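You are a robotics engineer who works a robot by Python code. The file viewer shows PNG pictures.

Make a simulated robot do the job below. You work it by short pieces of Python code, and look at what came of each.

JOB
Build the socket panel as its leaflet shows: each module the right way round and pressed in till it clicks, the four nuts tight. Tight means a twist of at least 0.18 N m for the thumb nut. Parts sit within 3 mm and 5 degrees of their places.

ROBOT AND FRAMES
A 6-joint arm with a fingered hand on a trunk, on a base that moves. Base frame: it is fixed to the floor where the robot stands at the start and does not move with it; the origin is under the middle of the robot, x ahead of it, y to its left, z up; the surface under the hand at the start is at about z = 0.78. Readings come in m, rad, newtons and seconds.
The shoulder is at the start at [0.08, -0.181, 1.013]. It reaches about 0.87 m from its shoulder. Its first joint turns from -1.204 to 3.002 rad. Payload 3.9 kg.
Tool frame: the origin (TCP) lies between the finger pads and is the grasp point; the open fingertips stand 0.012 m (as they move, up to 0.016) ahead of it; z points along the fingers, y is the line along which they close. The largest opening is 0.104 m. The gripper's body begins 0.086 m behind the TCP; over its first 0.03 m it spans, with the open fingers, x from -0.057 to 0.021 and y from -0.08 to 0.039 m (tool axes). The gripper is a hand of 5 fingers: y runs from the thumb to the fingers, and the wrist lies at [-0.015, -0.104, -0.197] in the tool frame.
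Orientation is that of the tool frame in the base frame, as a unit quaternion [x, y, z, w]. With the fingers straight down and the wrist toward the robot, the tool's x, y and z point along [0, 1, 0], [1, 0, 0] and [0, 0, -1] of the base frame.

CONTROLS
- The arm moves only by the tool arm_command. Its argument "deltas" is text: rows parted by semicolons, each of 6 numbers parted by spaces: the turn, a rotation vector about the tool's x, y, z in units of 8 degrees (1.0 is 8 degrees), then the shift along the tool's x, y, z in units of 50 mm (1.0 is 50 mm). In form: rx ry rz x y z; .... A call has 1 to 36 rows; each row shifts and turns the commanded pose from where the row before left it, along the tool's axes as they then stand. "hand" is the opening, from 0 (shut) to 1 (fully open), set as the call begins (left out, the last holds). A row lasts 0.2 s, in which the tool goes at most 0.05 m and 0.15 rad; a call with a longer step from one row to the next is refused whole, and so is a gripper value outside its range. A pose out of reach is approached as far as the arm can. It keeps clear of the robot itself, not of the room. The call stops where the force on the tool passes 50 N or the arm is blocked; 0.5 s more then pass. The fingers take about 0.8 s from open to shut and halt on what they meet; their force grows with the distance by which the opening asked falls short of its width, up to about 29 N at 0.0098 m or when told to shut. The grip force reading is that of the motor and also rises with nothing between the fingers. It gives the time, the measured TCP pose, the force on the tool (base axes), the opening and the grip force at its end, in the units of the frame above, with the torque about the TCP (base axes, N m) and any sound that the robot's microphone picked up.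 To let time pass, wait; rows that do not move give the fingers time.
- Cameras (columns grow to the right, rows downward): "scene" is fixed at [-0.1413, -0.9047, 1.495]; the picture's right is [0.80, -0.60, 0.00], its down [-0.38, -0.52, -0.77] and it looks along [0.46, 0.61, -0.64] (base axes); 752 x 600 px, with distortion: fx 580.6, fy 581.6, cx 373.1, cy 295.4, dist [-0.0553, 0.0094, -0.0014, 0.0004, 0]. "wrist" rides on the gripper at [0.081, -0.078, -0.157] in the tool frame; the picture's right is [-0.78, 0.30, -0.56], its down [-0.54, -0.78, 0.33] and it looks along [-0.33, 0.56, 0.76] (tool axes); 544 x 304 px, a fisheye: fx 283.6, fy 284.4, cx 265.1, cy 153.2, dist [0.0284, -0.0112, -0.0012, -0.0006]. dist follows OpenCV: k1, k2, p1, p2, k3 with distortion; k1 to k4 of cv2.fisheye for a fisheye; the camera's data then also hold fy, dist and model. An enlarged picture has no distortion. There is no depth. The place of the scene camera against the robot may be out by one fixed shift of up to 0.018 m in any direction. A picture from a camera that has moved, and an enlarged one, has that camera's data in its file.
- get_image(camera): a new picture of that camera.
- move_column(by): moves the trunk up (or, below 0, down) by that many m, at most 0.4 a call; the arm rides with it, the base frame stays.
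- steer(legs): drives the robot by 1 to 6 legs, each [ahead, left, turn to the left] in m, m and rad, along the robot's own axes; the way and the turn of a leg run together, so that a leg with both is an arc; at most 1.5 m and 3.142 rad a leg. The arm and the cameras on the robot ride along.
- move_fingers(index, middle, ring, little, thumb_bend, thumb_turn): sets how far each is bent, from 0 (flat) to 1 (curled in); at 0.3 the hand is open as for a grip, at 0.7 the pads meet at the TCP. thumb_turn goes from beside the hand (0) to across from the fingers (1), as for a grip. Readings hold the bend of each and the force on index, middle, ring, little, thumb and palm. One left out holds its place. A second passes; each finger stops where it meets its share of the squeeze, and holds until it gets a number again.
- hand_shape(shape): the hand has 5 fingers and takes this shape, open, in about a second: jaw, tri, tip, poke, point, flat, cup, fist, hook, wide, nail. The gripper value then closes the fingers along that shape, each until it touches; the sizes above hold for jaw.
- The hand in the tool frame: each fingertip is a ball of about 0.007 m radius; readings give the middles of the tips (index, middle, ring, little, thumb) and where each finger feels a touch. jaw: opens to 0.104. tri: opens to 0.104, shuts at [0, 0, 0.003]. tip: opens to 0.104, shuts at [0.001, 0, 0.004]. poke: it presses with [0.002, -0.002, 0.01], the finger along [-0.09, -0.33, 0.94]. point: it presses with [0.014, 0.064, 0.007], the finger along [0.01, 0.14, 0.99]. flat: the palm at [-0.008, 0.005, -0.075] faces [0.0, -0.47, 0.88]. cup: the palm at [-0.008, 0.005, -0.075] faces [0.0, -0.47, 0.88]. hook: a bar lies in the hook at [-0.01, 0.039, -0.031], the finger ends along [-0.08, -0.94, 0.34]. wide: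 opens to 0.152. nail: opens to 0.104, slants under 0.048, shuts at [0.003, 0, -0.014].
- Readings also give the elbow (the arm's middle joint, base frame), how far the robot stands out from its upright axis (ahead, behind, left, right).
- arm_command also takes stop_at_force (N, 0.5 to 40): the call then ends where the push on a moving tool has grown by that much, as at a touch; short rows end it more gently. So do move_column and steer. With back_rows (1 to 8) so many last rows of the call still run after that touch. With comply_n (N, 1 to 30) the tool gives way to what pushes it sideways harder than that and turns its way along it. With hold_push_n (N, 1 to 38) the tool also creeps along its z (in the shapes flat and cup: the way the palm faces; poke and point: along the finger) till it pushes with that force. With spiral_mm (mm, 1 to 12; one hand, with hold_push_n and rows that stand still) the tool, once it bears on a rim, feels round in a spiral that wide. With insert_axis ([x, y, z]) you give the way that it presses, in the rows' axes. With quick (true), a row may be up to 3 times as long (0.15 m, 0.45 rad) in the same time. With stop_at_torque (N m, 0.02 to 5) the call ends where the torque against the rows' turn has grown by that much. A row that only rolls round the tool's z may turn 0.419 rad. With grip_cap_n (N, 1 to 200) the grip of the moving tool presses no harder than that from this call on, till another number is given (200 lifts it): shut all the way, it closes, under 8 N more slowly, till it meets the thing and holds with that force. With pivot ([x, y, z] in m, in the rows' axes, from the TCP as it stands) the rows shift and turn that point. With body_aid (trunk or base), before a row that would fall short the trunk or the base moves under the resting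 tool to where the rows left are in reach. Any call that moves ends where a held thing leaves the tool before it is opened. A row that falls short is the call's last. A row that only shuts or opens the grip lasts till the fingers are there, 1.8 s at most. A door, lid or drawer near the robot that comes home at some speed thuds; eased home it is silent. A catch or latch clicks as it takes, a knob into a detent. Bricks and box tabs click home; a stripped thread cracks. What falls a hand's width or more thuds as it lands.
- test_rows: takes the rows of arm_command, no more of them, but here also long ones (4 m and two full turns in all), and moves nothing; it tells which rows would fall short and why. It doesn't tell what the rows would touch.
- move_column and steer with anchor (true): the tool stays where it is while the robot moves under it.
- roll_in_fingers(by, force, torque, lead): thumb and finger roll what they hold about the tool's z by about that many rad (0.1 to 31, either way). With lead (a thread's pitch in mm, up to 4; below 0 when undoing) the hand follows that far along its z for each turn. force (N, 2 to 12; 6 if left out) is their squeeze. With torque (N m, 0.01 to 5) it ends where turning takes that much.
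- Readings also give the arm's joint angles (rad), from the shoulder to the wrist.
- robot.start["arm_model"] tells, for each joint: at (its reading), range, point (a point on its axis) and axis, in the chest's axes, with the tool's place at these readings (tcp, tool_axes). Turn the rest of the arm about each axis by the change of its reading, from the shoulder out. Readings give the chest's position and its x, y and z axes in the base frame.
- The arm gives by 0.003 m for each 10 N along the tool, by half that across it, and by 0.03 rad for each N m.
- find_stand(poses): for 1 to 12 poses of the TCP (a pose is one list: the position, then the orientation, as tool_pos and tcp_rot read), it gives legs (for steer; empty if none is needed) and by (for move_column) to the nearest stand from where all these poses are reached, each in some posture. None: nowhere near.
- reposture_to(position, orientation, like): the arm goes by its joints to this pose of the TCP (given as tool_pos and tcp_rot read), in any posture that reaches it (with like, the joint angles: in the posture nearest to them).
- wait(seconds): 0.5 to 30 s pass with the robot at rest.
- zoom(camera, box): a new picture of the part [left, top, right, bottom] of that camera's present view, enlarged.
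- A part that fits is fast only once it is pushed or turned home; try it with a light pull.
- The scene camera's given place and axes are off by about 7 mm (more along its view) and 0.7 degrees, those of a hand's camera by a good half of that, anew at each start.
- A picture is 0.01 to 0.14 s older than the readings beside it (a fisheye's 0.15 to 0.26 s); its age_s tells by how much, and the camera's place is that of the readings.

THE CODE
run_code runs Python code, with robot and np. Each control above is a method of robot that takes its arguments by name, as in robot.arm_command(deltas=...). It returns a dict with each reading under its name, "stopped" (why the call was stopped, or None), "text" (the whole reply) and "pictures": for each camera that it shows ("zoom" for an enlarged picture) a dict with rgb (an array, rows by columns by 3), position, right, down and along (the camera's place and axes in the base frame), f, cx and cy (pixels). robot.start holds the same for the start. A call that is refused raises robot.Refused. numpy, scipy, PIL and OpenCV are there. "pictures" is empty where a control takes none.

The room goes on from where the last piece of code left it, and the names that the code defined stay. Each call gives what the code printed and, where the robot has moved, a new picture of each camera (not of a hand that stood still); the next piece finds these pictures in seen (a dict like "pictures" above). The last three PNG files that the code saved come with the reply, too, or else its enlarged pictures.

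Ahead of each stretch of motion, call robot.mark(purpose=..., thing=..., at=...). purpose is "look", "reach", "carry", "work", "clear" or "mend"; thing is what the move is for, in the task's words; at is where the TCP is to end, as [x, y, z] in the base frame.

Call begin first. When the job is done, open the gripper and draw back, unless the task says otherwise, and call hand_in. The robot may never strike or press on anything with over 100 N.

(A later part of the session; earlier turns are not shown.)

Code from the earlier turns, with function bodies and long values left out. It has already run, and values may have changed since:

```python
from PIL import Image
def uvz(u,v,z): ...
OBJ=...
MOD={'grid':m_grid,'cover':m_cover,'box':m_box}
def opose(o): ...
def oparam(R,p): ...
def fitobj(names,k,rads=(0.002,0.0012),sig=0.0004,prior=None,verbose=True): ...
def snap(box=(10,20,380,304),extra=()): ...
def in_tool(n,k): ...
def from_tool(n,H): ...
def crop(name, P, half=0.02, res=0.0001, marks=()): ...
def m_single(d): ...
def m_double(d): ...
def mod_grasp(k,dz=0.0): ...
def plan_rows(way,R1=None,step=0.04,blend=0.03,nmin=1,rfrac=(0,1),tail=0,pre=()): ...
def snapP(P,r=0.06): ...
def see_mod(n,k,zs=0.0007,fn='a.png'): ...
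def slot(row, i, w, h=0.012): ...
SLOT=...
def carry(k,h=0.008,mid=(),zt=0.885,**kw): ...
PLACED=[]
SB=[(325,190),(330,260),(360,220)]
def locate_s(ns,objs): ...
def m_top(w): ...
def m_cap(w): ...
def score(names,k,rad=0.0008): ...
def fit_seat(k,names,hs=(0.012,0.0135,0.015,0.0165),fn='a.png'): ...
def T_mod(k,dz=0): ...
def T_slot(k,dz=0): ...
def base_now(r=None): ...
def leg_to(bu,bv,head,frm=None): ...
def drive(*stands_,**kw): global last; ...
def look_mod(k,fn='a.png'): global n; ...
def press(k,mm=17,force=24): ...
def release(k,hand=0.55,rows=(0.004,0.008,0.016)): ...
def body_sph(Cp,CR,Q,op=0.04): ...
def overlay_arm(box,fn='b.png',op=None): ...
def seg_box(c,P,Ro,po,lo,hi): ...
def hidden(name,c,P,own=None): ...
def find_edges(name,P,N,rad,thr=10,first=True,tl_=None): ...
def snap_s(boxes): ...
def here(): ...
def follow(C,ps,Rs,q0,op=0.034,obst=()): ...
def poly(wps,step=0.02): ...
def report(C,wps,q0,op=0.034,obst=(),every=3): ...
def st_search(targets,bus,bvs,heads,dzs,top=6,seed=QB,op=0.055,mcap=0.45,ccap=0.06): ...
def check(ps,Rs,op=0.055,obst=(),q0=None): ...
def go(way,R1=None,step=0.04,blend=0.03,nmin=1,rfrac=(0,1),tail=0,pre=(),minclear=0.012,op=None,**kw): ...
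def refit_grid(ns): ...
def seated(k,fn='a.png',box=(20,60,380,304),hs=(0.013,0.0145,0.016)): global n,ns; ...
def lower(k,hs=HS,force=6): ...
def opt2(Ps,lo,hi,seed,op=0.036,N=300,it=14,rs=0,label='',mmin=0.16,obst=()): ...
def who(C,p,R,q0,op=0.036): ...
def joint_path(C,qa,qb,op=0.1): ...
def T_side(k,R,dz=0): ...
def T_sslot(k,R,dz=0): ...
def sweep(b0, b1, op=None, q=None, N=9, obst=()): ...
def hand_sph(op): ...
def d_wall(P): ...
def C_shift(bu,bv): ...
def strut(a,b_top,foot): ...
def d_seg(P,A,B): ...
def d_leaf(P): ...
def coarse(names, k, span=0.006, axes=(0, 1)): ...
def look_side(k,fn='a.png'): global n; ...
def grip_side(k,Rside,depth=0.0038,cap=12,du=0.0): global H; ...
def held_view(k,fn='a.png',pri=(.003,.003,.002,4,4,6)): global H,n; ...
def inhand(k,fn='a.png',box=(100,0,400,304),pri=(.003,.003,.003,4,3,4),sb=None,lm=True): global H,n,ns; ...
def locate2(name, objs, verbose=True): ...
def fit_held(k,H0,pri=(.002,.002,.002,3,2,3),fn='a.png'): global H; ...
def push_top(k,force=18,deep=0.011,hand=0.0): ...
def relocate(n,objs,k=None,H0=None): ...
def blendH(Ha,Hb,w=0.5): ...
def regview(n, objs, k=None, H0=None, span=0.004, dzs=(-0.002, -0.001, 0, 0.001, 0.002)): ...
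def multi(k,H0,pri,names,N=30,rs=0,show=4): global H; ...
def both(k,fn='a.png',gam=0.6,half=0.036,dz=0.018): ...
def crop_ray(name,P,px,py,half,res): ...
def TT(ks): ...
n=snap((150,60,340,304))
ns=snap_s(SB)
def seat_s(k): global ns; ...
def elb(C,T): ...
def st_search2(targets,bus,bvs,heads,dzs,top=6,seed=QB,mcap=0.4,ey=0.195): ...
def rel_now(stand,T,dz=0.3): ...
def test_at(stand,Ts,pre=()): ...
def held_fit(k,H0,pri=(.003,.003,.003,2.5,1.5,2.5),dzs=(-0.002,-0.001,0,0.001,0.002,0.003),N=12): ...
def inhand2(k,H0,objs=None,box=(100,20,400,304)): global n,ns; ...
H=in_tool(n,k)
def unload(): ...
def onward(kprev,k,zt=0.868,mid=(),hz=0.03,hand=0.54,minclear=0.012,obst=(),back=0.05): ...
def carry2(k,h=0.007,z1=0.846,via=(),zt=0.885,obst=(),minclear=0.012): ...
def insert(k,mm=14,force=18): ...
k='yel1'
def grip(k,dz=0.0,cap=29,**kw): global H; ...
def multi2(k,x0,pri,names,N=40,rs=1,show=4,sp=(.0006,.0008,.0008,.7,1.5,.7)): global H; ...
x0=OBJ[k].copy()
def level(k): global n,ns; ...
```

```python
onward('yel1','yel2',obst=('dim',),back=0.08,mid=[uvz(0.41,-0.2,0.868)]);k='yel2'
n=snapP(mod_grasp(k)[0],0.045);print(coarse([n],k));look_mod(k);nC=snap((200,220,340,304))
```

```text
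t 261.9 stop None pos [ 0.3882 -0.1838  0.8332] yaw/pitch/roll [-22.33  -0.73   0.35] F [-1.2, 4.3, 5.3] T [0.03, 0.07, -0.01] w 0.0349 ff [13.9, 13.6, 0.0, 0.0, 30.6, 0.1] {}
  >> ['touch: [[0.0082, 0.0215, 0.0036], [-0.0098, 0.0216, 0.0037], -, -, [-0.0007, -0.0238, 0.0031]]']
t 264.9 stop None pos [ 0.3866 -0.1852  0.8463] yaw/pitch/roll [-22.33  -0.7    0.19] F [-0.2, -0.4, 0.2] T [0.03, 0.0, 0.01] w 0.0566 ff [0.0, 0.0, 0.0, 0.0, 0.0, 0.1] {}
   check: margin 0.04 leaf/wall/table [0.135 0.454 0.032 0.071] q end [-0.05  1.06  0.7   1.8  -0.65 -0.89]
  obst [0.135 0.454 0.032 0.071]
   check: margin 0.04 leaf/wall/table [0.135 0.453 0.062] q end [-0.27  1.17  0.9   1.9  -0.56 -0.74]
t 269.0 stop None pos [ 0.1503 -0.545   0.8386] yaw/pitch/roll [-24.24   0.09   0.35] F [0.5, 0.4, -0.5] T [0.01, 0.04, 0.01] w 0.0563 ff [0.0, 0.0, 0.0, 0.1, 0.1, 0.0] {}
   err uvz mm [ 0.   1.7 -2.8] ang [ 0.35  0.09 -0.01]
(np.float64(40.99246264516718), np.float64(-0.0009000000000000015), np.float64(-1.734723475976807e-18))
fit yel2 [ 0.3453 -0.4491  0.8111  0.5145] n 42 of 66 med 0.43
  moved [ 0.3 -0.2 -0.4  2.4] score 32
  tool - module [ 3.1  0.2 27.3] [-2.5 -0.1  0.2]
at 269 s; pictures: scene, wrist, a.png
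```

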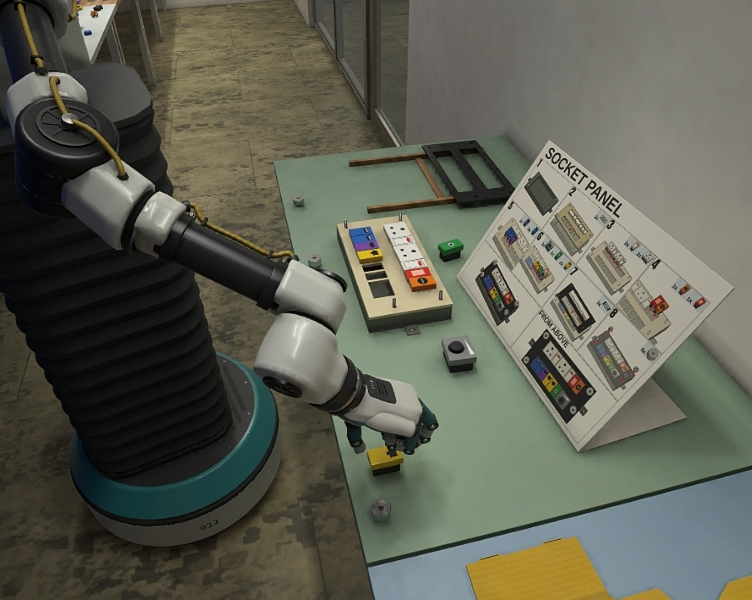

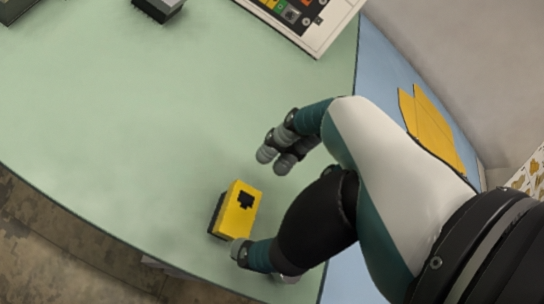

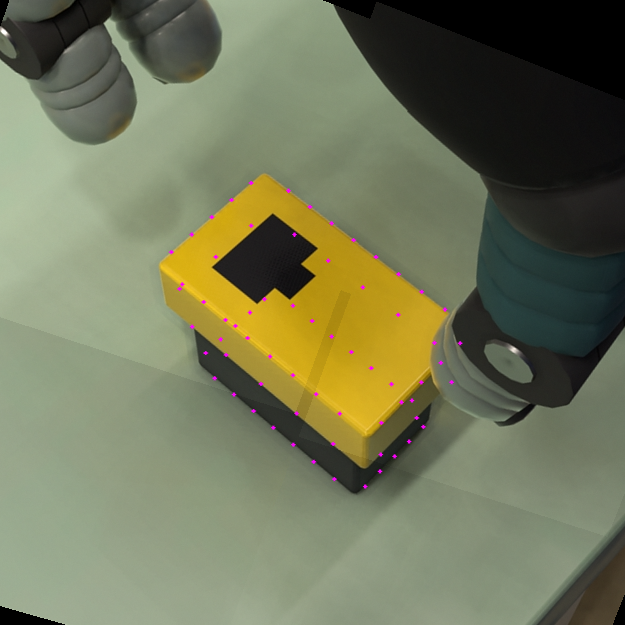

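```python
grip(k,0.001);Hg=H
carry2(k,z1=0.834,via=[uvz(0.395,-0.35,0.848),uvz(0.42,-0.245,0.885)],obst=('dim',),h=0.009)
def held_fit(k,H0,dzs=(-0.002,-0.001,0,0.001,0.002,0.003),N=30):
    res=[]
    for dz_ in dzs:
        OBJ[k]=from_tool(n,H0)+[0,0,dz_,0,0,0];sc=coarse([n,ns],k,0.003);res.append((sc[0],OBJ[k].copy()))
    print('  coarse',[round(r[0]) for r in res]);x0=max(res,key=lambda r:r[0])[1]
    multi2(k,x0,(.003,.003,.003,2.5,2,2.5),[n,ns],N=N);both(k,half=0.045 if k=='dim' else 0.036,gam=0.75)
inhand2(k,Hg)
```

```text
check: margin 0.36 leaf/wall/table [0.211 0.532 0.033] q end [-0.03  1.06  0.67  1.83 -0.69 -0.96]
t 270.5 stop None pos [ 0.1493 -0.5456  0.8132] yaw/pitch/roll [-21.51  -0.03   0.16] F [-1.4, 0.3, -0.5] T [0.03, -0.01, -0.02] w 0.0563 ff [0.0, 0.1, 0.1, 0.0, 0.0, 0.0] {}
   err uvz mm [-0.1  0.9  1.1] ang [ 0.16 -0.03  0.28]
t 272.1 stop None pos [ 0.1492 -0.5458  0.8134] yaw/pitch/roll [-21.51  -0.03   0.16] F [-0.8, -0.1, 0.1] T [-0.02, 0.01, -0.01] w 0.0343 ff [13.4, 13.8, 0.0, 0.0, 26.9, 0.1] {}
  >> ['mean force: [-0.04, 0.18, -0.04]', 'touch: [[0.0081, 0.0216, 0.0036], [-0.0083, 0.0219, 0.0046], -, -, [-0.0003, -0.0236, 0.0026]]']
[[0.0092, 0.0265, 0.0044], [-0.0079, 0.0266, 0.0039], [-0.0242, -0.0068, -0.0608], [-0.0362, -0.0081, -0.0662], [-0.0003, -0.0279, 0.0032]]
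   check: margin 0.29 leaf/wall/table [0.133 0.457 0.05  0.063] q end [-0.06  0.38  1.81  0.16 -1.12  0.38]
  obst [0.133 0.457 0.05  0.063]
   check: margin 0.29 leaf/wall/table [0.133 0.457 0.05 ] q end [-0.06  0.38  1.81  0.16 -1.12  0.38]
t 276.0 stop None pos [ 0.3761 -0.2073  0.8578] yaw/pitch/roll [-22.59   0.16   0.03] F [-0.4, 0.4, -0.4] T [0.03, -0.01, -0.01] w 0.0336 ff [14.1, 13.7, 0.1, 0.1, 27.8, 0.0] {}
  >> ['touch: [[0.0087, 0.0217, 0.0043], [-0.0075, 0.022, 0.004], -, -, [0.0009, -0.0233, 0.0028]]']
   err uvz mm [-1.5  0.1 -1.3] ang [0.03 0.16 0.18]
fit grid [ 0.4644 -0.0365  0.8171 -0.4651] n 90 of 214 med 0.15
  best [ 0.94  1.2  -1.6   2.  ] per dz [np.float64(0.67), np.float64(0.74), np.float64(0.77), np.float64(0.91), np.float64(0.94), np.float64(0.92)]
  reg 228 0.58 [ 1.1  3.2 -0.4 -1.4 -0.4 -2.8] view - reading [2.4 0.9 0.7]
  coarse [44, 38, 30, 30, 33, 32]
  sc 42.6 top [-0.  -0.1 38.9] bottom [-0.21 -0.06  6.88] yaw,tilts [-0.2  0.1  0.3]
  sc 42.6 top [ 0.  -0.1 38.9] bottom [-0.23 -0.06  6.87] yaw,tilts [-0.2  0.1  0.5]
  sc 41.5 top [-0.1 -0.1 38.9] bottom [-0.24 -0.03  6.92] yaw,tilts [-0.3  0.2  0.3]
  sc 40.8 top [ 0.1  0.2 38.9] bottom [-0.27 -0.32  6.91] yaw,tilts [-0.6 -1.   0.7]
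  H [-1.2 -0.7  2.5]
at 276 s; pictures: scene, wrist, a.png
```

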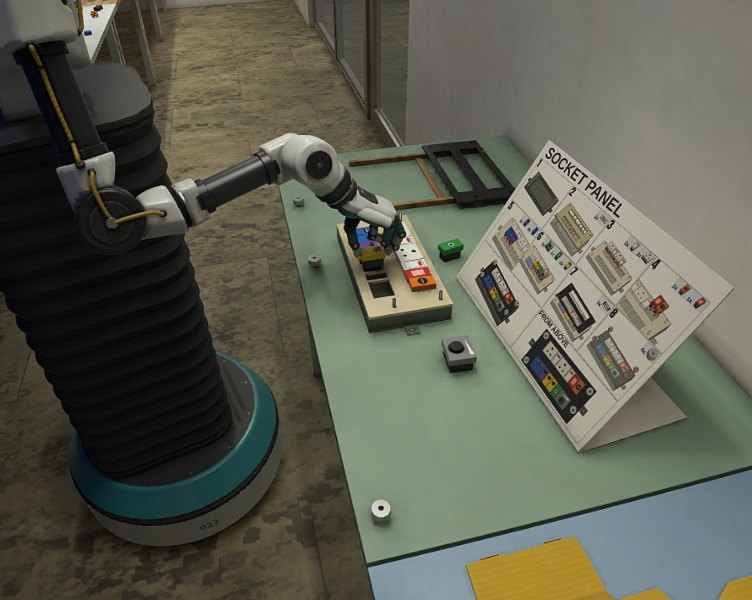

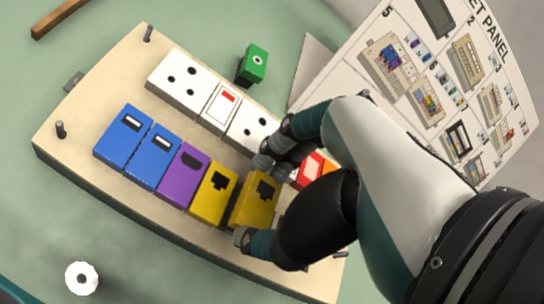

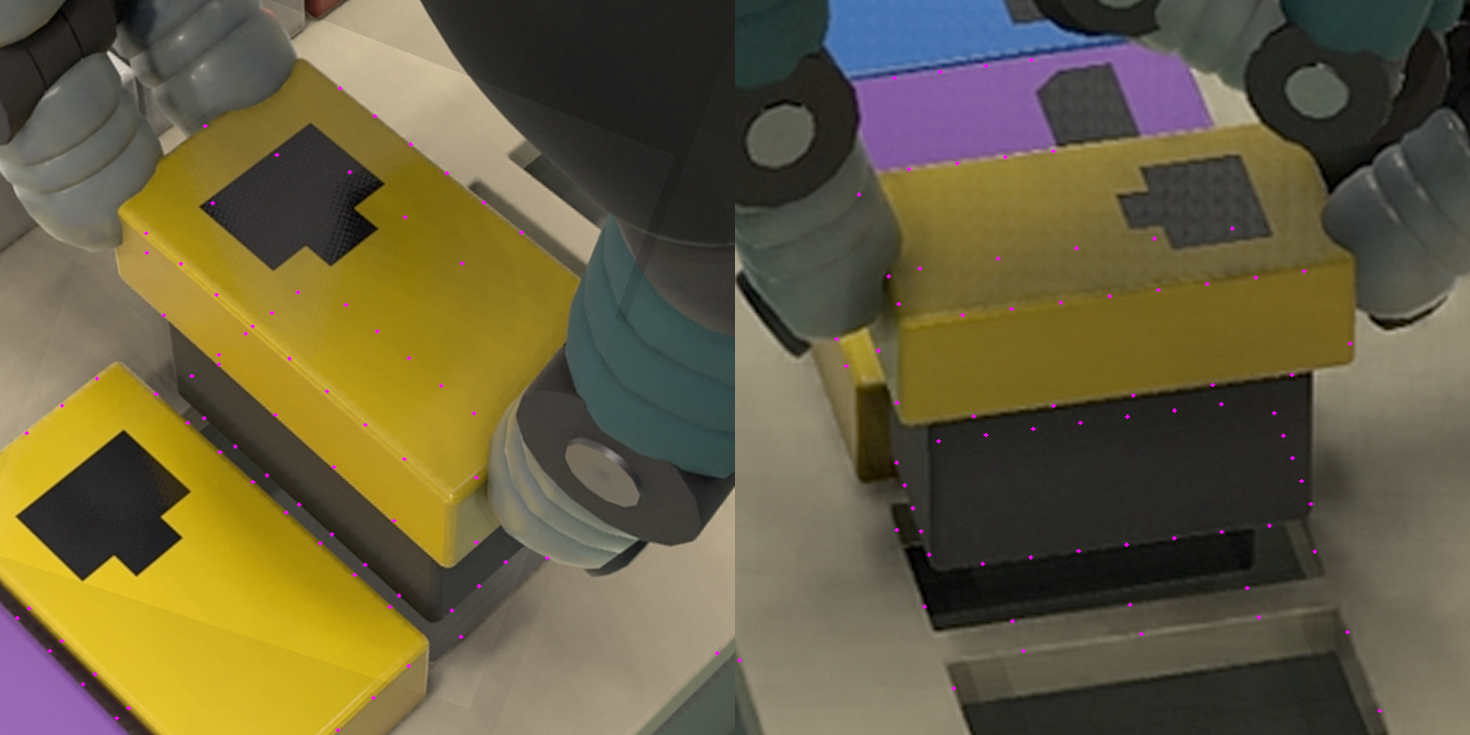

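```python
nB=snap((40,220,124,304))
ok=insert(k)
if ok: level(k)
```

```text
t 278.7 stop stopped in row 9: the force on the tool changed by as much as was asked; the commanded pose now lies on the row's line, as far along as the tool got pos [ 0.3757 -0.2065  0.8375] yaw/pitch/roll [-22.59  -0.57  -0.44] F [-0.6, -0.2, 0.3] T [-0.01, 0.03, -0.03] w 0.0333 ff [14.1, 14.2, 0.1, 0.0, 28.1, 0.0] {}
  >> ['touch: [[0.0091, 0.0211, 0.004], [-0.008, 0.0229, 0.0035], -, -, [0.0008, -0.0232, 0.0032]]', "stopped in row 9: the force on the tool changed by as much as was asked; the commanded pose now lies on the row's line, as far along as the tool got"]
  top above grid about 17.9
t 280.2 stop None pos [ 0.378  -0.2082  0.8312] yaw/pitch/roll [-22.59  -1.02  -0.7 ] F [-1.7, -1.7, 14.5] T [0.09, 0.11, 0.0] w 0.0339 ff [16.4, 14.3, 0.0, 0.0, 30.0, 0.1] {'heard': 'snap'}
  >> ['touch: [[0.0089, 0.0226, 0.0037], [-0.0087, 0.0212, 0.004], -, -, [0.0013, -0.0225, 0.003]]', 'heard: snap']
  top above grid about 11.6 heard snap
fit grid [ 0.4641 -0.0363  0.8171 -0.5346] n 80 of 214 med 0.14
  best [ 0.93  1.2  -0.6   0.  ] per dz [np.float64(0.82), np.float64(0.91), np.float64(0.93), np.float64(0.86), np.float64(0.79)]
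  reg 209 0.75 [ 2.   1.2  1.  -1.1  1.1 -0.3] view - reading [ 0.4  0.9 -0.5]
  seat yel2 score 21 top - window [-0.07  0.3  12.98] yaw,tilts [-0.4 -0.4 -0.2]
at 280 s; pictures: scene, wrist, a.png
```

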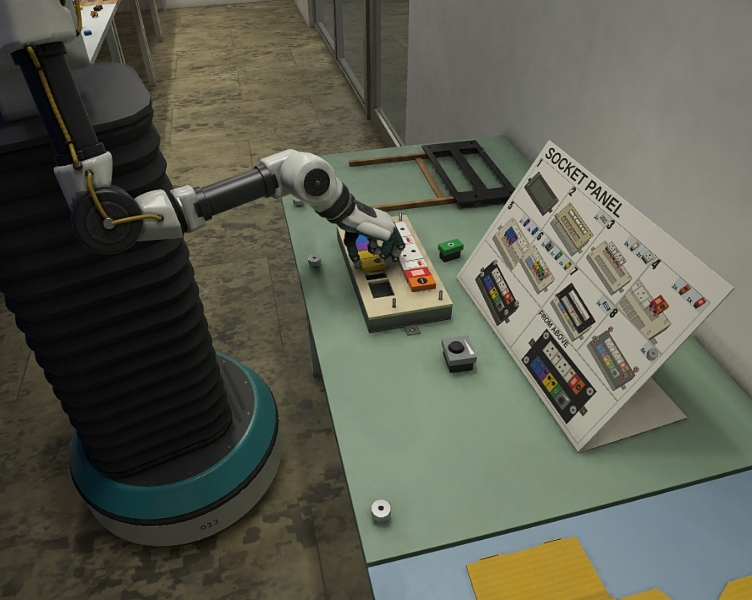

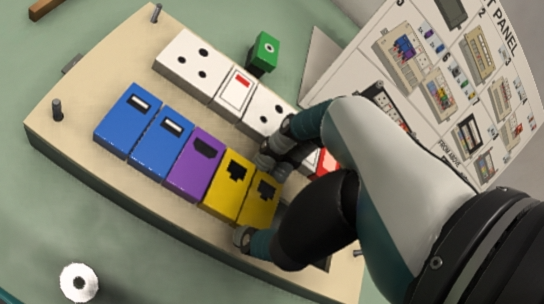

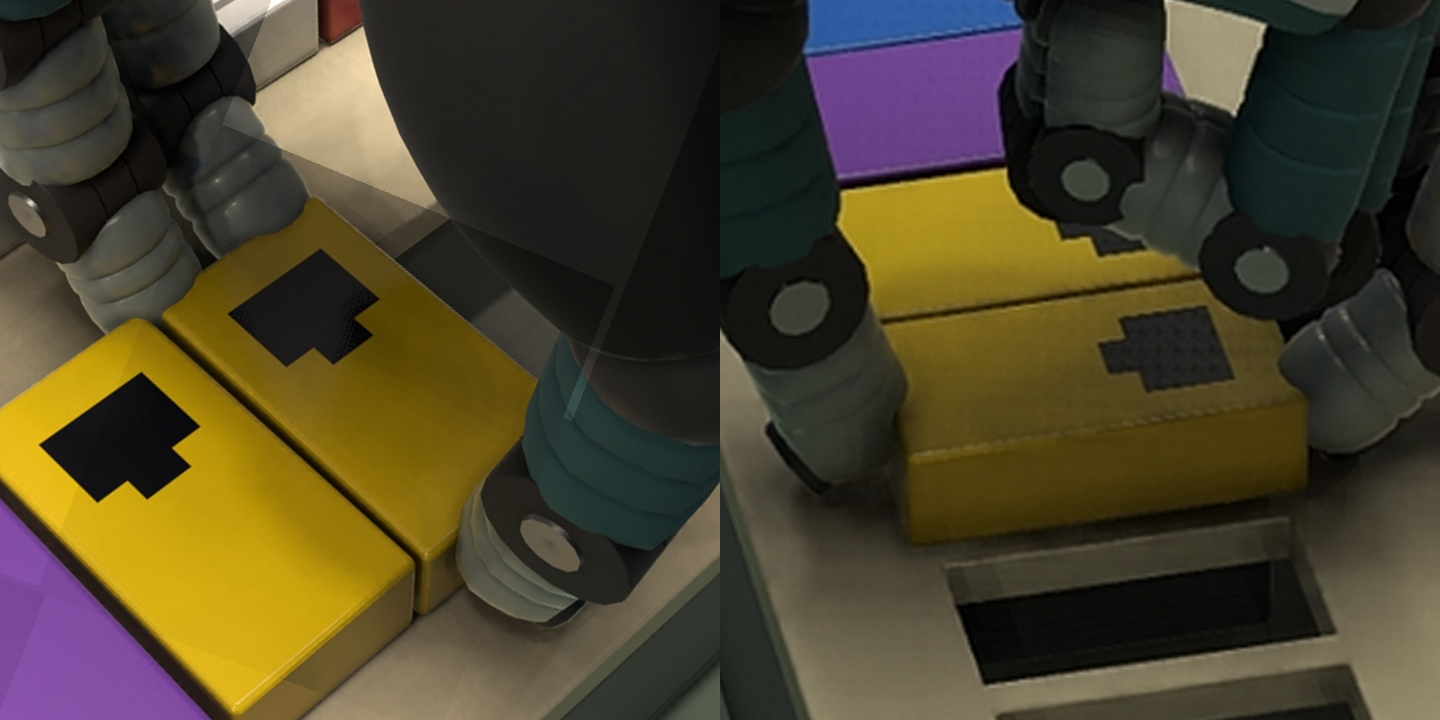

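```python
def d_panel(P):
    Rg,pg=opose(OBJ['grid']);d=(P-pg)@Rg
    f=lambda c,h:np.linalg.norm(np.maximum(np.abs(d-c)-h,0),axis=-1)
    return np.minimum(f([0,0,-0.02],[0.075,0.148,0.02]),f([0,0,0],[0.0585,0.104,0.0135]))
pg_,Rg_=mod_grasp('green',0.001);HP,HR=hand_sph(0.056);Sx=pg_+HP@Rg_.T
print('panel',(d_panel(Sx)-HR).min().round(4),'leaf',(d_leaf(Sx)-HR).min().round(4),HP[np.argmin(d_leaf(Sx)-HR)])
onward('yel2','green',zt=0.866,back=0.0,mid=[uvz(0.53,0.0,0.866)],minclear=0.011);k='green';look_mod(k)
nL=snap((300,100,544,304))
```

```text
panel 0.013 leaf 0.0133 [-0.046  0.02  -0.045]
t 280.7 stop None pos [ 0.3779 -0.2064  0.832 ] yaw/pitch/roll [-22.69  -0.57  -0.45] F [-0.5, -0.7, 3.3] T [0.05, 0.04, -0.04] w 0.0338 ff [16.2, 14.4, 0.1, 0.0, 29.0, 0.0] {}
  >> ['touch: [[0.0094, 0.0228, 0.0042], [-0.0085, 0.0224, 0.0041], -, -, [0.0012, -0.0228, 0.0039]]']
t 282.3 stop None pos [ 0.3762 -0.2064  0.8474] yaw/pitch/roll [-22.69  -0.57  -0.45] F [0.0, 0.6, -0.1] T [0.0, -0.04, 0.02] w 0.0568 ff [0.0, 0.0, 0.1, 0.1, 0.0, 0.0] {}
   check: margin 0.47 leaf/wall/table [0.013 0.281 0.033] q end [ 0.64  0.24  0.77  0.31 -0.78 -0.19]
  obst [0.013 0.281 0.033]
   check: margin 0.63 leaf/wall/table [0.017 0.281 0.063] q end [ 0.6   0.25  0.93  0.3  -0.9  -0.14]
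t 284.6 stop None pos [ 0.552  -0.235   0.8398] yaw/pitch/roll [-10.3    0.32   0.03] F [-0.3, -0.8, 0.2] T [0.0, 0.0, -0.04] w 0.0569 ff [0.1, 0.0, 0.0, 0.1, 0.1, 0.1] {}
   err uvz mm [ 1.8  0.9 -2.1] ang [0.03 0.32 0.11]
fit green [ 5.97900e-01 -1.00000e-02  8.10900e-01  1.12789e+01] n 37 of 66 med 0.4
  moved [-0.2 -1.1 -1.  -0.6] score 31
  tool - module [ 2.8  1.8 27.7] [ 0.5  0.4 -0.1]
at 285 s; pictures: scene, wrist, a.png
```

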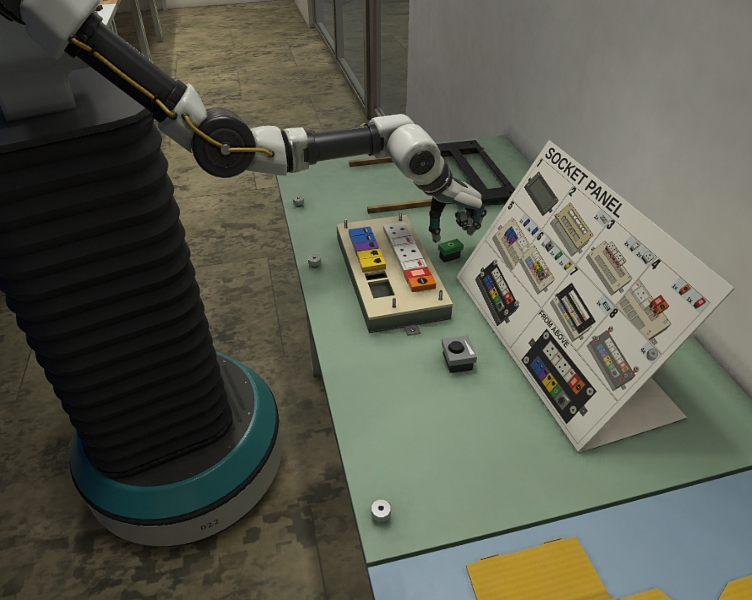

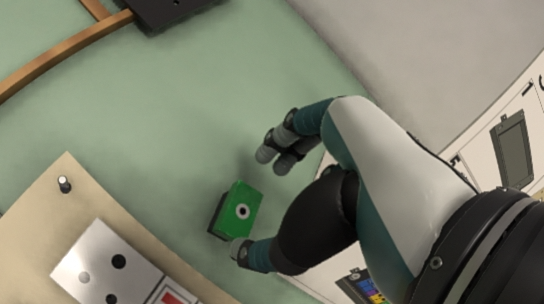

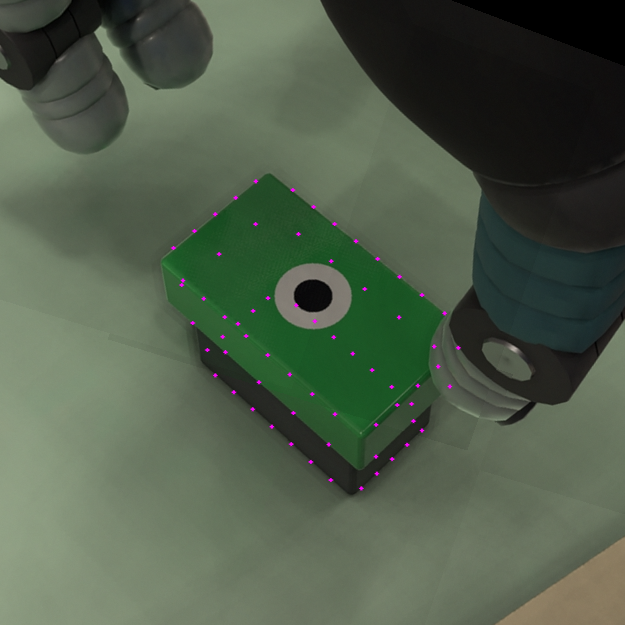

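```python
grip(k,0.001,minclear=0.010,stop_at_force=5);Hg=H
carry2(k,z1=0.88,via=[uvz(0.53,-0.012,0.885)],h=0.009,minclear=0.010)
inhand2(k,Hg)
```

```text
check: margin 0.50 leaf/wall/table [0.012 0.281 0.033] q end [ 0.62  0.24  0.8   0.3  -0.79 -0.17]
t 286.5 stop None pos [ 0.5488 -0.2349  0.8135] yaw/pitch/roll [-11.12  -0.34   0.13] F [0.0, -0.2, -0.5] T [0.03, -0.05, -0.04] w 0.0569 ff [0.0, 0.0, 0.0, 0.1, 0.0, 0.1] {}
   err uvz mm [-1.   0.9  1.6] ang [ 0.13 -0.34 -0.1 ]
t 288.1 stop None pos [ 0.5481 -0.2366  0.8138] yaw/pitch/roll [-11.12  -0.34   0.13] F [-0.7, 0.6, -0.2] T [-0.02, -0.02, 0.0] w 0.0351 ff [14.6, 13.6, 0.0, 0.1, 28.1, 0.0] {}
  >> ['mean force: [0.16, -0.12, -0.02]', 'touch: [[0.0097, 0.0226, 0.0044], [-0.0103, 0.0218, 0.0037], -, -, [0.0003, -0.0225, 0.0032]]']
[[0.0083, 0.0249, 0.0039], [-0.0105, 0.027, 0.0033], [-0.0247, -0.0072, -0.0607], [-0.0363, -0.0077, -0.0666], [0.0003, -0.0266, 0.0031]]
   check: margin 0.61 leaf/wall/table [0.014 0.288 0.052] q end [-0.1   0.49  1.8   0.24 -1.07  0.41]
  obst [0.014 0.288 0.052]
   check: margin 0.61 leaf/wall/table [0.014 0.288 0.052] q end [-0.1   0.49  1.8   0.24 -1.07  0.41]
t 291.2 stop None pos [ 0.3668 -0.2326  0.8603] yaw/pitch/roll [-22.43   0.06   0.1 ] F [0.2, 0.3, -0.5] T [-0.02, -0.02, 0.01] w 0.0353 ff [14.4, 13.6, 0.0, 0.1, 27.9, 0.0] {}
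  >> ['touch: [[0.0094, 0.0221, 0.0042], [-0.0097, 0.0222, 0.0039], -, -, [-0.0001, -0.0233, 0.0028]]']
   err uvz mm [-0.1 -1.   1.2] ang [0.1  0.06 0.41]
fit grid [ 0.4641 -0.0363  0.8171 -0.5358] n 76 of 214 med 0.11
  best [0.95 0.6  0.6  0.  ] per dz [np.float64(0.79), np.float64(0.91), np.float64(0.95), np.float64(0.91), np.float64(0.84), np.float64(0.74)]
  reg 266 0.65 [ 1.9  0.1 -1.3  0.3  1.2 -0. ] view - reading [ 0.7  1.  -1.1]
  coarse [33, 33, 42, 40, 30, 30]
  sc 46.1 top [-0.3  0.3 41.4] bottom [-0.08 -0.71  9.38] yaw,tilts [ 0.1 -1.8 -0.4]
  sc 45.1 top [-0.1  0.3 41.3] bottom [-0.12 -0.74  9.31] yaw,tilts [-0.1 -1.8  0.1]
  sc 45.0 top [-0.   0.2 41.2] bottom [-0.13 -0.77  9.25] yaw,tilts [-0.2 -1.8  0.2]
  sc 44.9 top [-0.   0.2 41.2] bottom [-0.16 -0.74  9.26] yaw,tilts [-0.3 -1.6  0.2]
  H [ 0.3 -0.7  0.8]
at 291 s; pictures: scene, wrist, a.png
```

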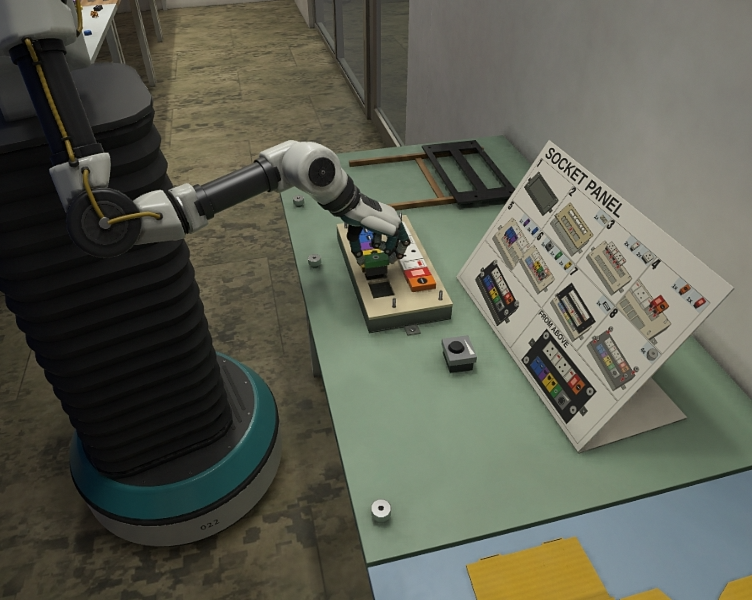

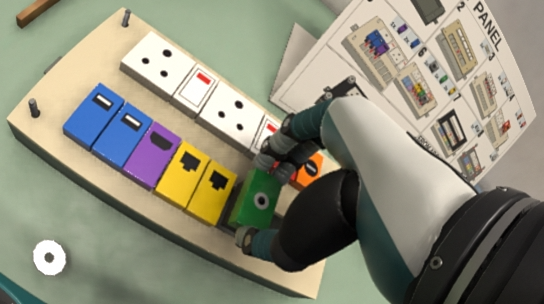

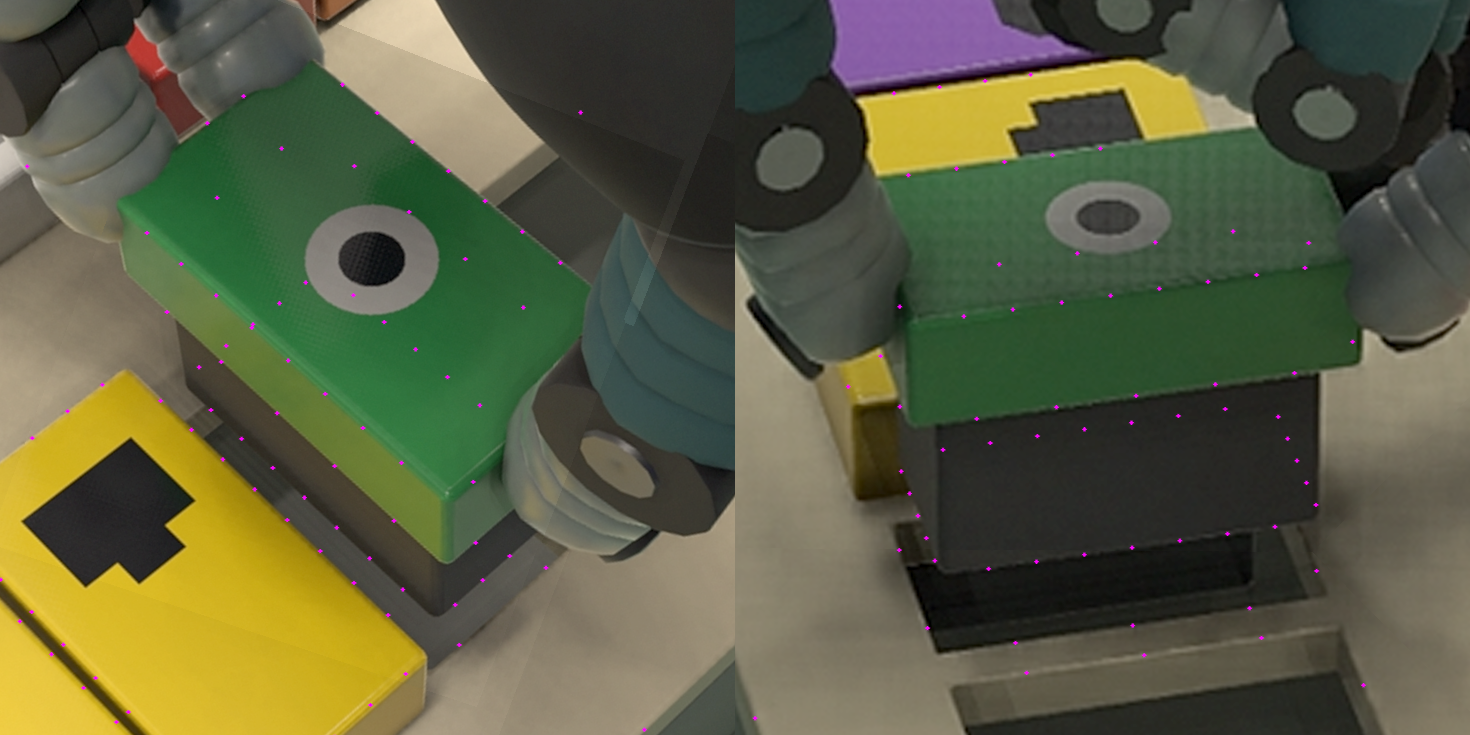

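```python
nB2=snap((10,215,94,299))
ok=insert(k)
if ok: level(k)
```

```text
t 293.7 stop stopped in row 9: the force on the tool changed by as much as was asked; the commanded pose now lies on the row's line, as far along as the tool got pos [ 0.3656 -0.2327  0.8357] yaw/pitch/roll [-22.43  -0.25   1.69] F [-0.3, 0.1, -1.0] T [0.01, 0.03, -0.01] w 0.0346 ff [14.7, 13.8, 0.0, 0.1, 28.3, 0.1] {}
  >> ['touch: [[0.0089, 0.0217, 0.0041], [-0.0097, 0.0215, 0.0043], -, -, [0.0, -0.0231, 0.0029]]', "stopped in row 9: the force on the tool changed by as much as was asked; the commanded pose now lies on the row's line, as far along as the tool got"]
  top above grid about 17.8
t 295.3 stop None pos [ 0.3669 -0.2333  0.8302] yaw/pitch/roll [-22.42  -0.95   1.46] F [-1.8, 1.3, 12.8] T [-0.02, 0.01, -0.09] w 0.0348 ff [13.7, 14.0, 0.1, 0.0, 29.8, 0.0] {'heard': 'snap'}
  >> ['touch: [[0.0083, 0.0205, 0.0055], [-0.0076, 0.0224, 0.0033], -, -, [-0.0015, -0.0229, 0.0026]]', 'heard: snap']
  top above grid about 12.3 heard snap
fit grid [ 0.4637 -0.0365  0.8171 -0.4519] n 70 of 214 med 0.16
  best [0.95 1.2  0.2  0.  ] per dz [np.float64(0.8), np.float64(0.87), np.float64(0.95), np.float64(0.93), np.float64(0.86)]
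  reg 232 0.76 [ 0.   0.3 -1.1 -0.2  1.1 -1.1] view - reading [ 0.9  0.9 -0.5]
  seat green score 18 top - window [ 0.44 -0.02 12.63] yaw,tilts [0.9 0.6 1.3]
at 295 s; pictures: scene, wrist, a.png
```

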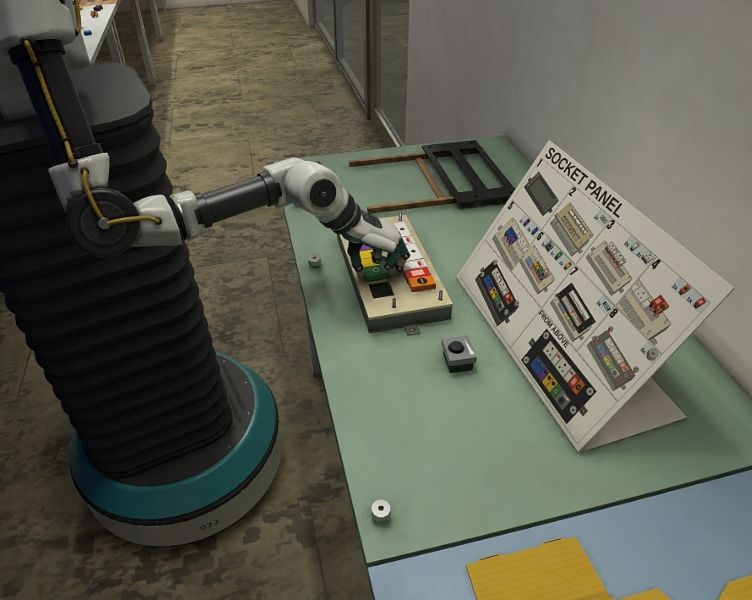

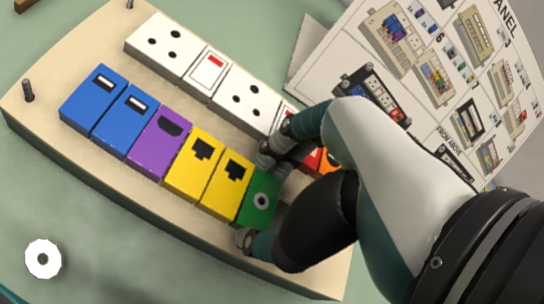

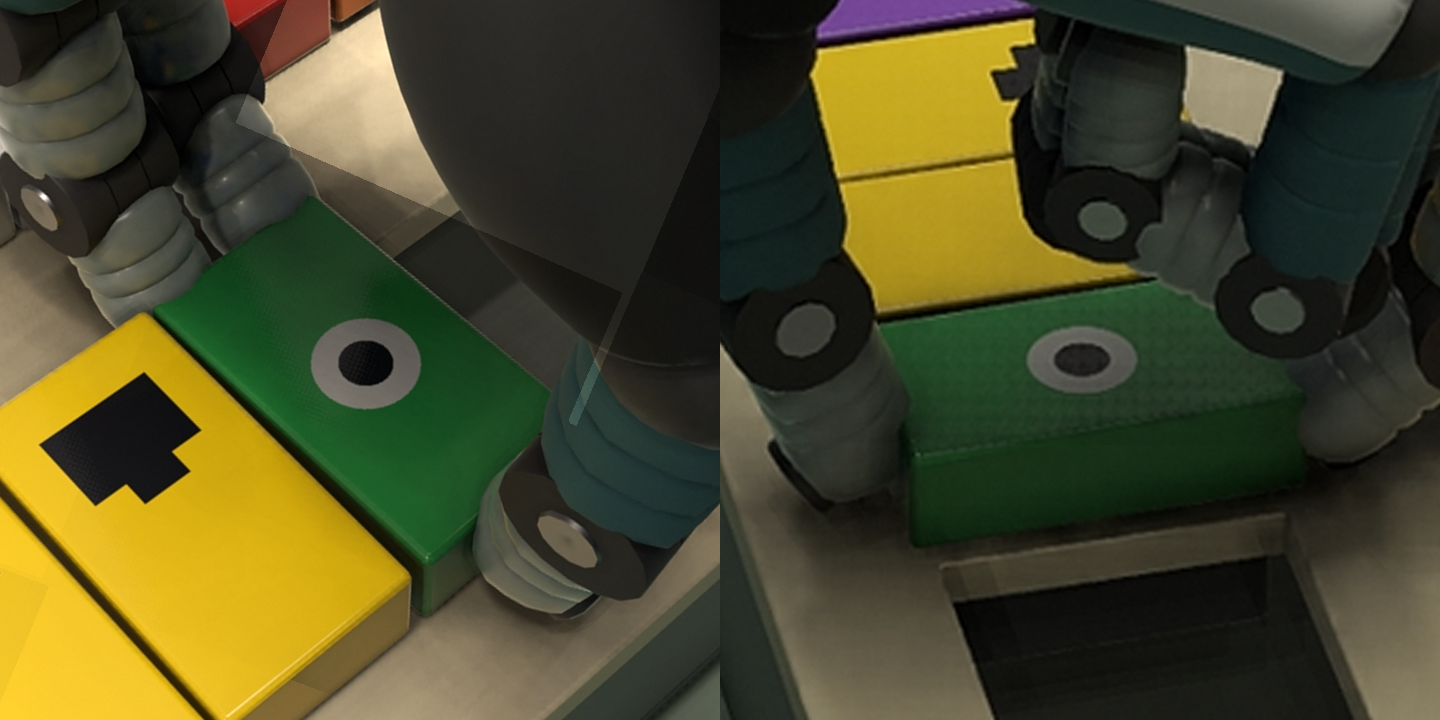

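```python
onward('green','dim',zt=0.866,back=0.04,mid=[uvz(0.46,-0.19,0.866)]);k='dim';look_mod(k)
```

```text
t 295.8 stop None pos [ 0.3669 -0.2333  0.8306] yaw/pitch/roll [-22.42  -0.44   1.4 ] F [-1.3, -0.4, 5.3] T [-0.01, -0.02, -0.01] w 0.0348 ff [13.6, 14.0, 0.1, 0.0, 28.9, 0.1] {}
  >> ['touch: [[0.0089, 0.0207, 0.0045], [-0.0068, 0.0223, 0.0029], -, -, [0.0006, -0.0235, 0.0034]]']
t 298.4 stop None pos [ 0.3663 -0.2323  0.8443] yaw/pitch/roll [-22.42  -0.54   1.46] F [0.1, -0.8, -0.9] T [0.02, 0.0, 0.02] w 0.0573 ff [0.0, 0.0, 0.1, 0.0, 0.0, 0.0] {}
   check: margin 0.52 leaf/wall/table [0.044 0.366 0.033] q end [ 0.38  0.7   0.82  0.79 -0.71 -0.21]
  obst [0.044 0.366 0.033]
   check: margin 0.68 leaf/wall/table [0.058 0.365 0.063] q end [ 0.3   0.75  0.98  0.77 -0.78 -0.09]
t 301.4 stop None pos [ 0.3676 -0.4581  0.8421] yaw/pitch/roll [-26.66   0.2   -0.12] F [-0.9, 0.7, -0.5] T [-0.04, -0.02, 0.02] w 0.0565 ff [0.0, 0.0, 0.1, 0.0, 0.0, 0.0] {}
   err uvz mm [0.9 0.1 0.1] ang [-0.12  0.2   0.02]
fit dim [ 0.5131 -0.285   0.8124 -4.4068] n 43 of 82 med 0.29
  moved [ 0.1 -0.5  0.4 -0. ] score 33
  tool - module [ 2.2  1.  30. ] [-0.   0.1 -0.3]
at 301 s; pictures: scene, wrist, a.png
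```

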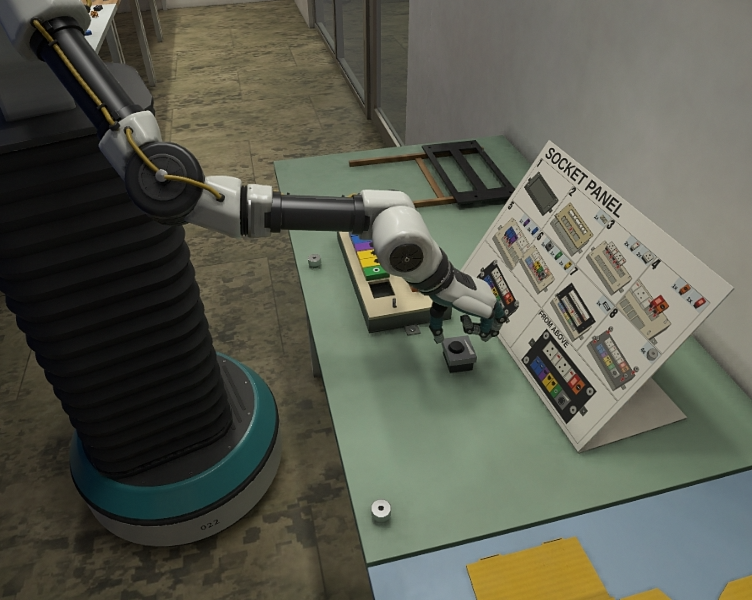

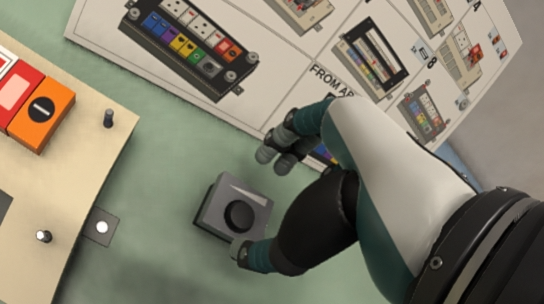

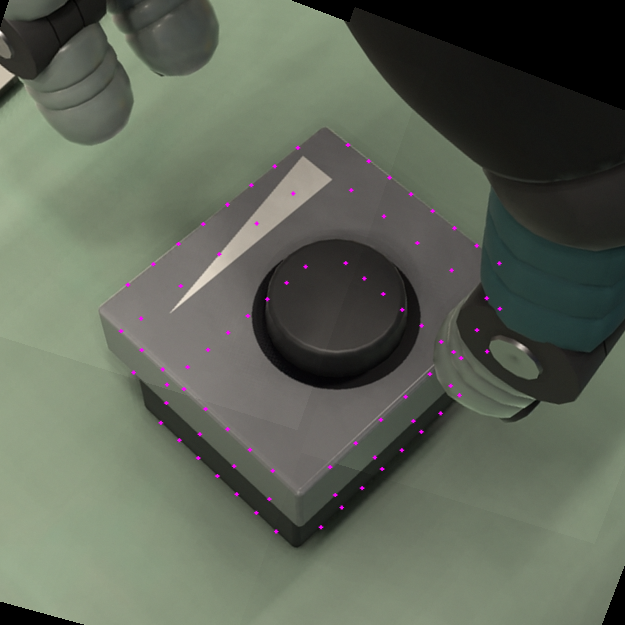

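```python
grip(k,0.0005);Hg=H
carry2(k,z1=0.872,via=[uvz(0.485,-0.23,0.886)],h=0.009)
inhand2(k,Hg)
```

```text
check: margin 0.55 leaf/wall/table [0.044 0.364 0.034] q end [ 0.36  0.7   0.85  0.78 -0.72 -0.19]
t 302.7 stop None pos [ 0.3637 -0.4578  0.8126] yaw/pitch/roll [-26.56  -0.13   0.22] F [0.4, -0.5, -0.7] T [-0.02, 0.0, -0.01] w 0.0565 ff [0.0, 0.1, 0.1, 0.0, 0.1, 0.0] {}
   err uvz mm [-2.9 -0.6 -0.3] ang [ 0.22 -0.13  0.15]
t 304.2 stop None pos [ 0.3637 -0.4579  0.813 ] yaw/pitch/roll [-26.56  -0.13   0.22] F [0.1, 0.3, 1.0] T [-0.01, -0.02, 0.0] w 0.0344 ff [14.6, 13.6, 0.0, 0.0, 28.4, 0.1] {}
  >> ['mean force: [0.02, -0.07, -0.12]', 'touch: [[0.0097, 0.0218, 0.0039], [-0.0088, 0.0212, 0.0034], -, -, [0.0001, -0.0229, 0.0028]]']
[[0.0089, 0.0263, 0.0044], [-0.0089, 0.0256, 0.0043], [-0.0259, -0.0065, -0.0605], [-0.036, -0.0074, -0.0668], [-0.0007, -0.0268, 0.003]]
   check: margin 0.63 leaf/wall/table [0.06  0.374 0.051] q end [-0.15  0.62  1.77  0.35 -0.99  0.45]
  obst [0.06  0.374 0.051]
   check: margin 0.63 leaf/wall/table [0.06  0.374 0.051] q end [-0.15  0.62  1.77  0.35 -0.99  0.45]
t 307.2 stop None pos [ 0.3527 -0.2679  0.8575] yaw/pitch/roll [-22.59   0.19  -0.13] F [-0.7, -0.2, -0.4] T [0.0, 0.02, 0.01] w 0.0337 ff [14.2, 14.1, 0.0, 0.0, 28.3, 0.0] {}
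  >> ['touch: [[0.0095, 0.0223, 0.0041], [-0.009, 0.0214, 0.0043], -, -, [0.0002, -0.0231, 0.003]]']
   err uvz mm [ 0.9  0.2 -1.1] ang [-0.13  0.19  0.16]
fit grid [ 0.4645 -0.0364  0.8171 -0.3305] n 73 of 214 med 0.14
  best [ 0.95  2.    1.   -1.  ] per dz [np.float64(0.89), np.float64(0.95), np.float64(0.95), np.float64(0.9), np.float64(0.77), np.float64(0.67)]
  reg 261 0.66 [-0.7  1.  -0.9 -0.5  2.2 -0.8] view - reading [0.1 0.7 1.4]
  coarse [30, 35, 41, 36, 37, 35]
  sc 33.8 top [ 0.   1.6 41.2] bottom [-0.62  0.95  9.18] yaw,tilts [ 0.2 -1.2  1.1]
  sc 32.1 top [-0.1  1.6 41.3] bottom [-1.12  0.83  9.32] yaw,tilts [ 0.3 -1.4  1.8]
  sc 32.0 top [ 0.1  1.6 41.1] bottom [-0.64  0.99  9.09] yaw,tilts [ 0.4 -1.1  1.2]
  sc 32.0 top [ 0.1  1.6 41. ] bottom [-0.6   1.1   9.06] yaw,tilts [ 0.4 -0.9  1.2]
  H [ 0.7 -0.1  0.6]
at 307 s; pictures: scene, wrist, a.png
```

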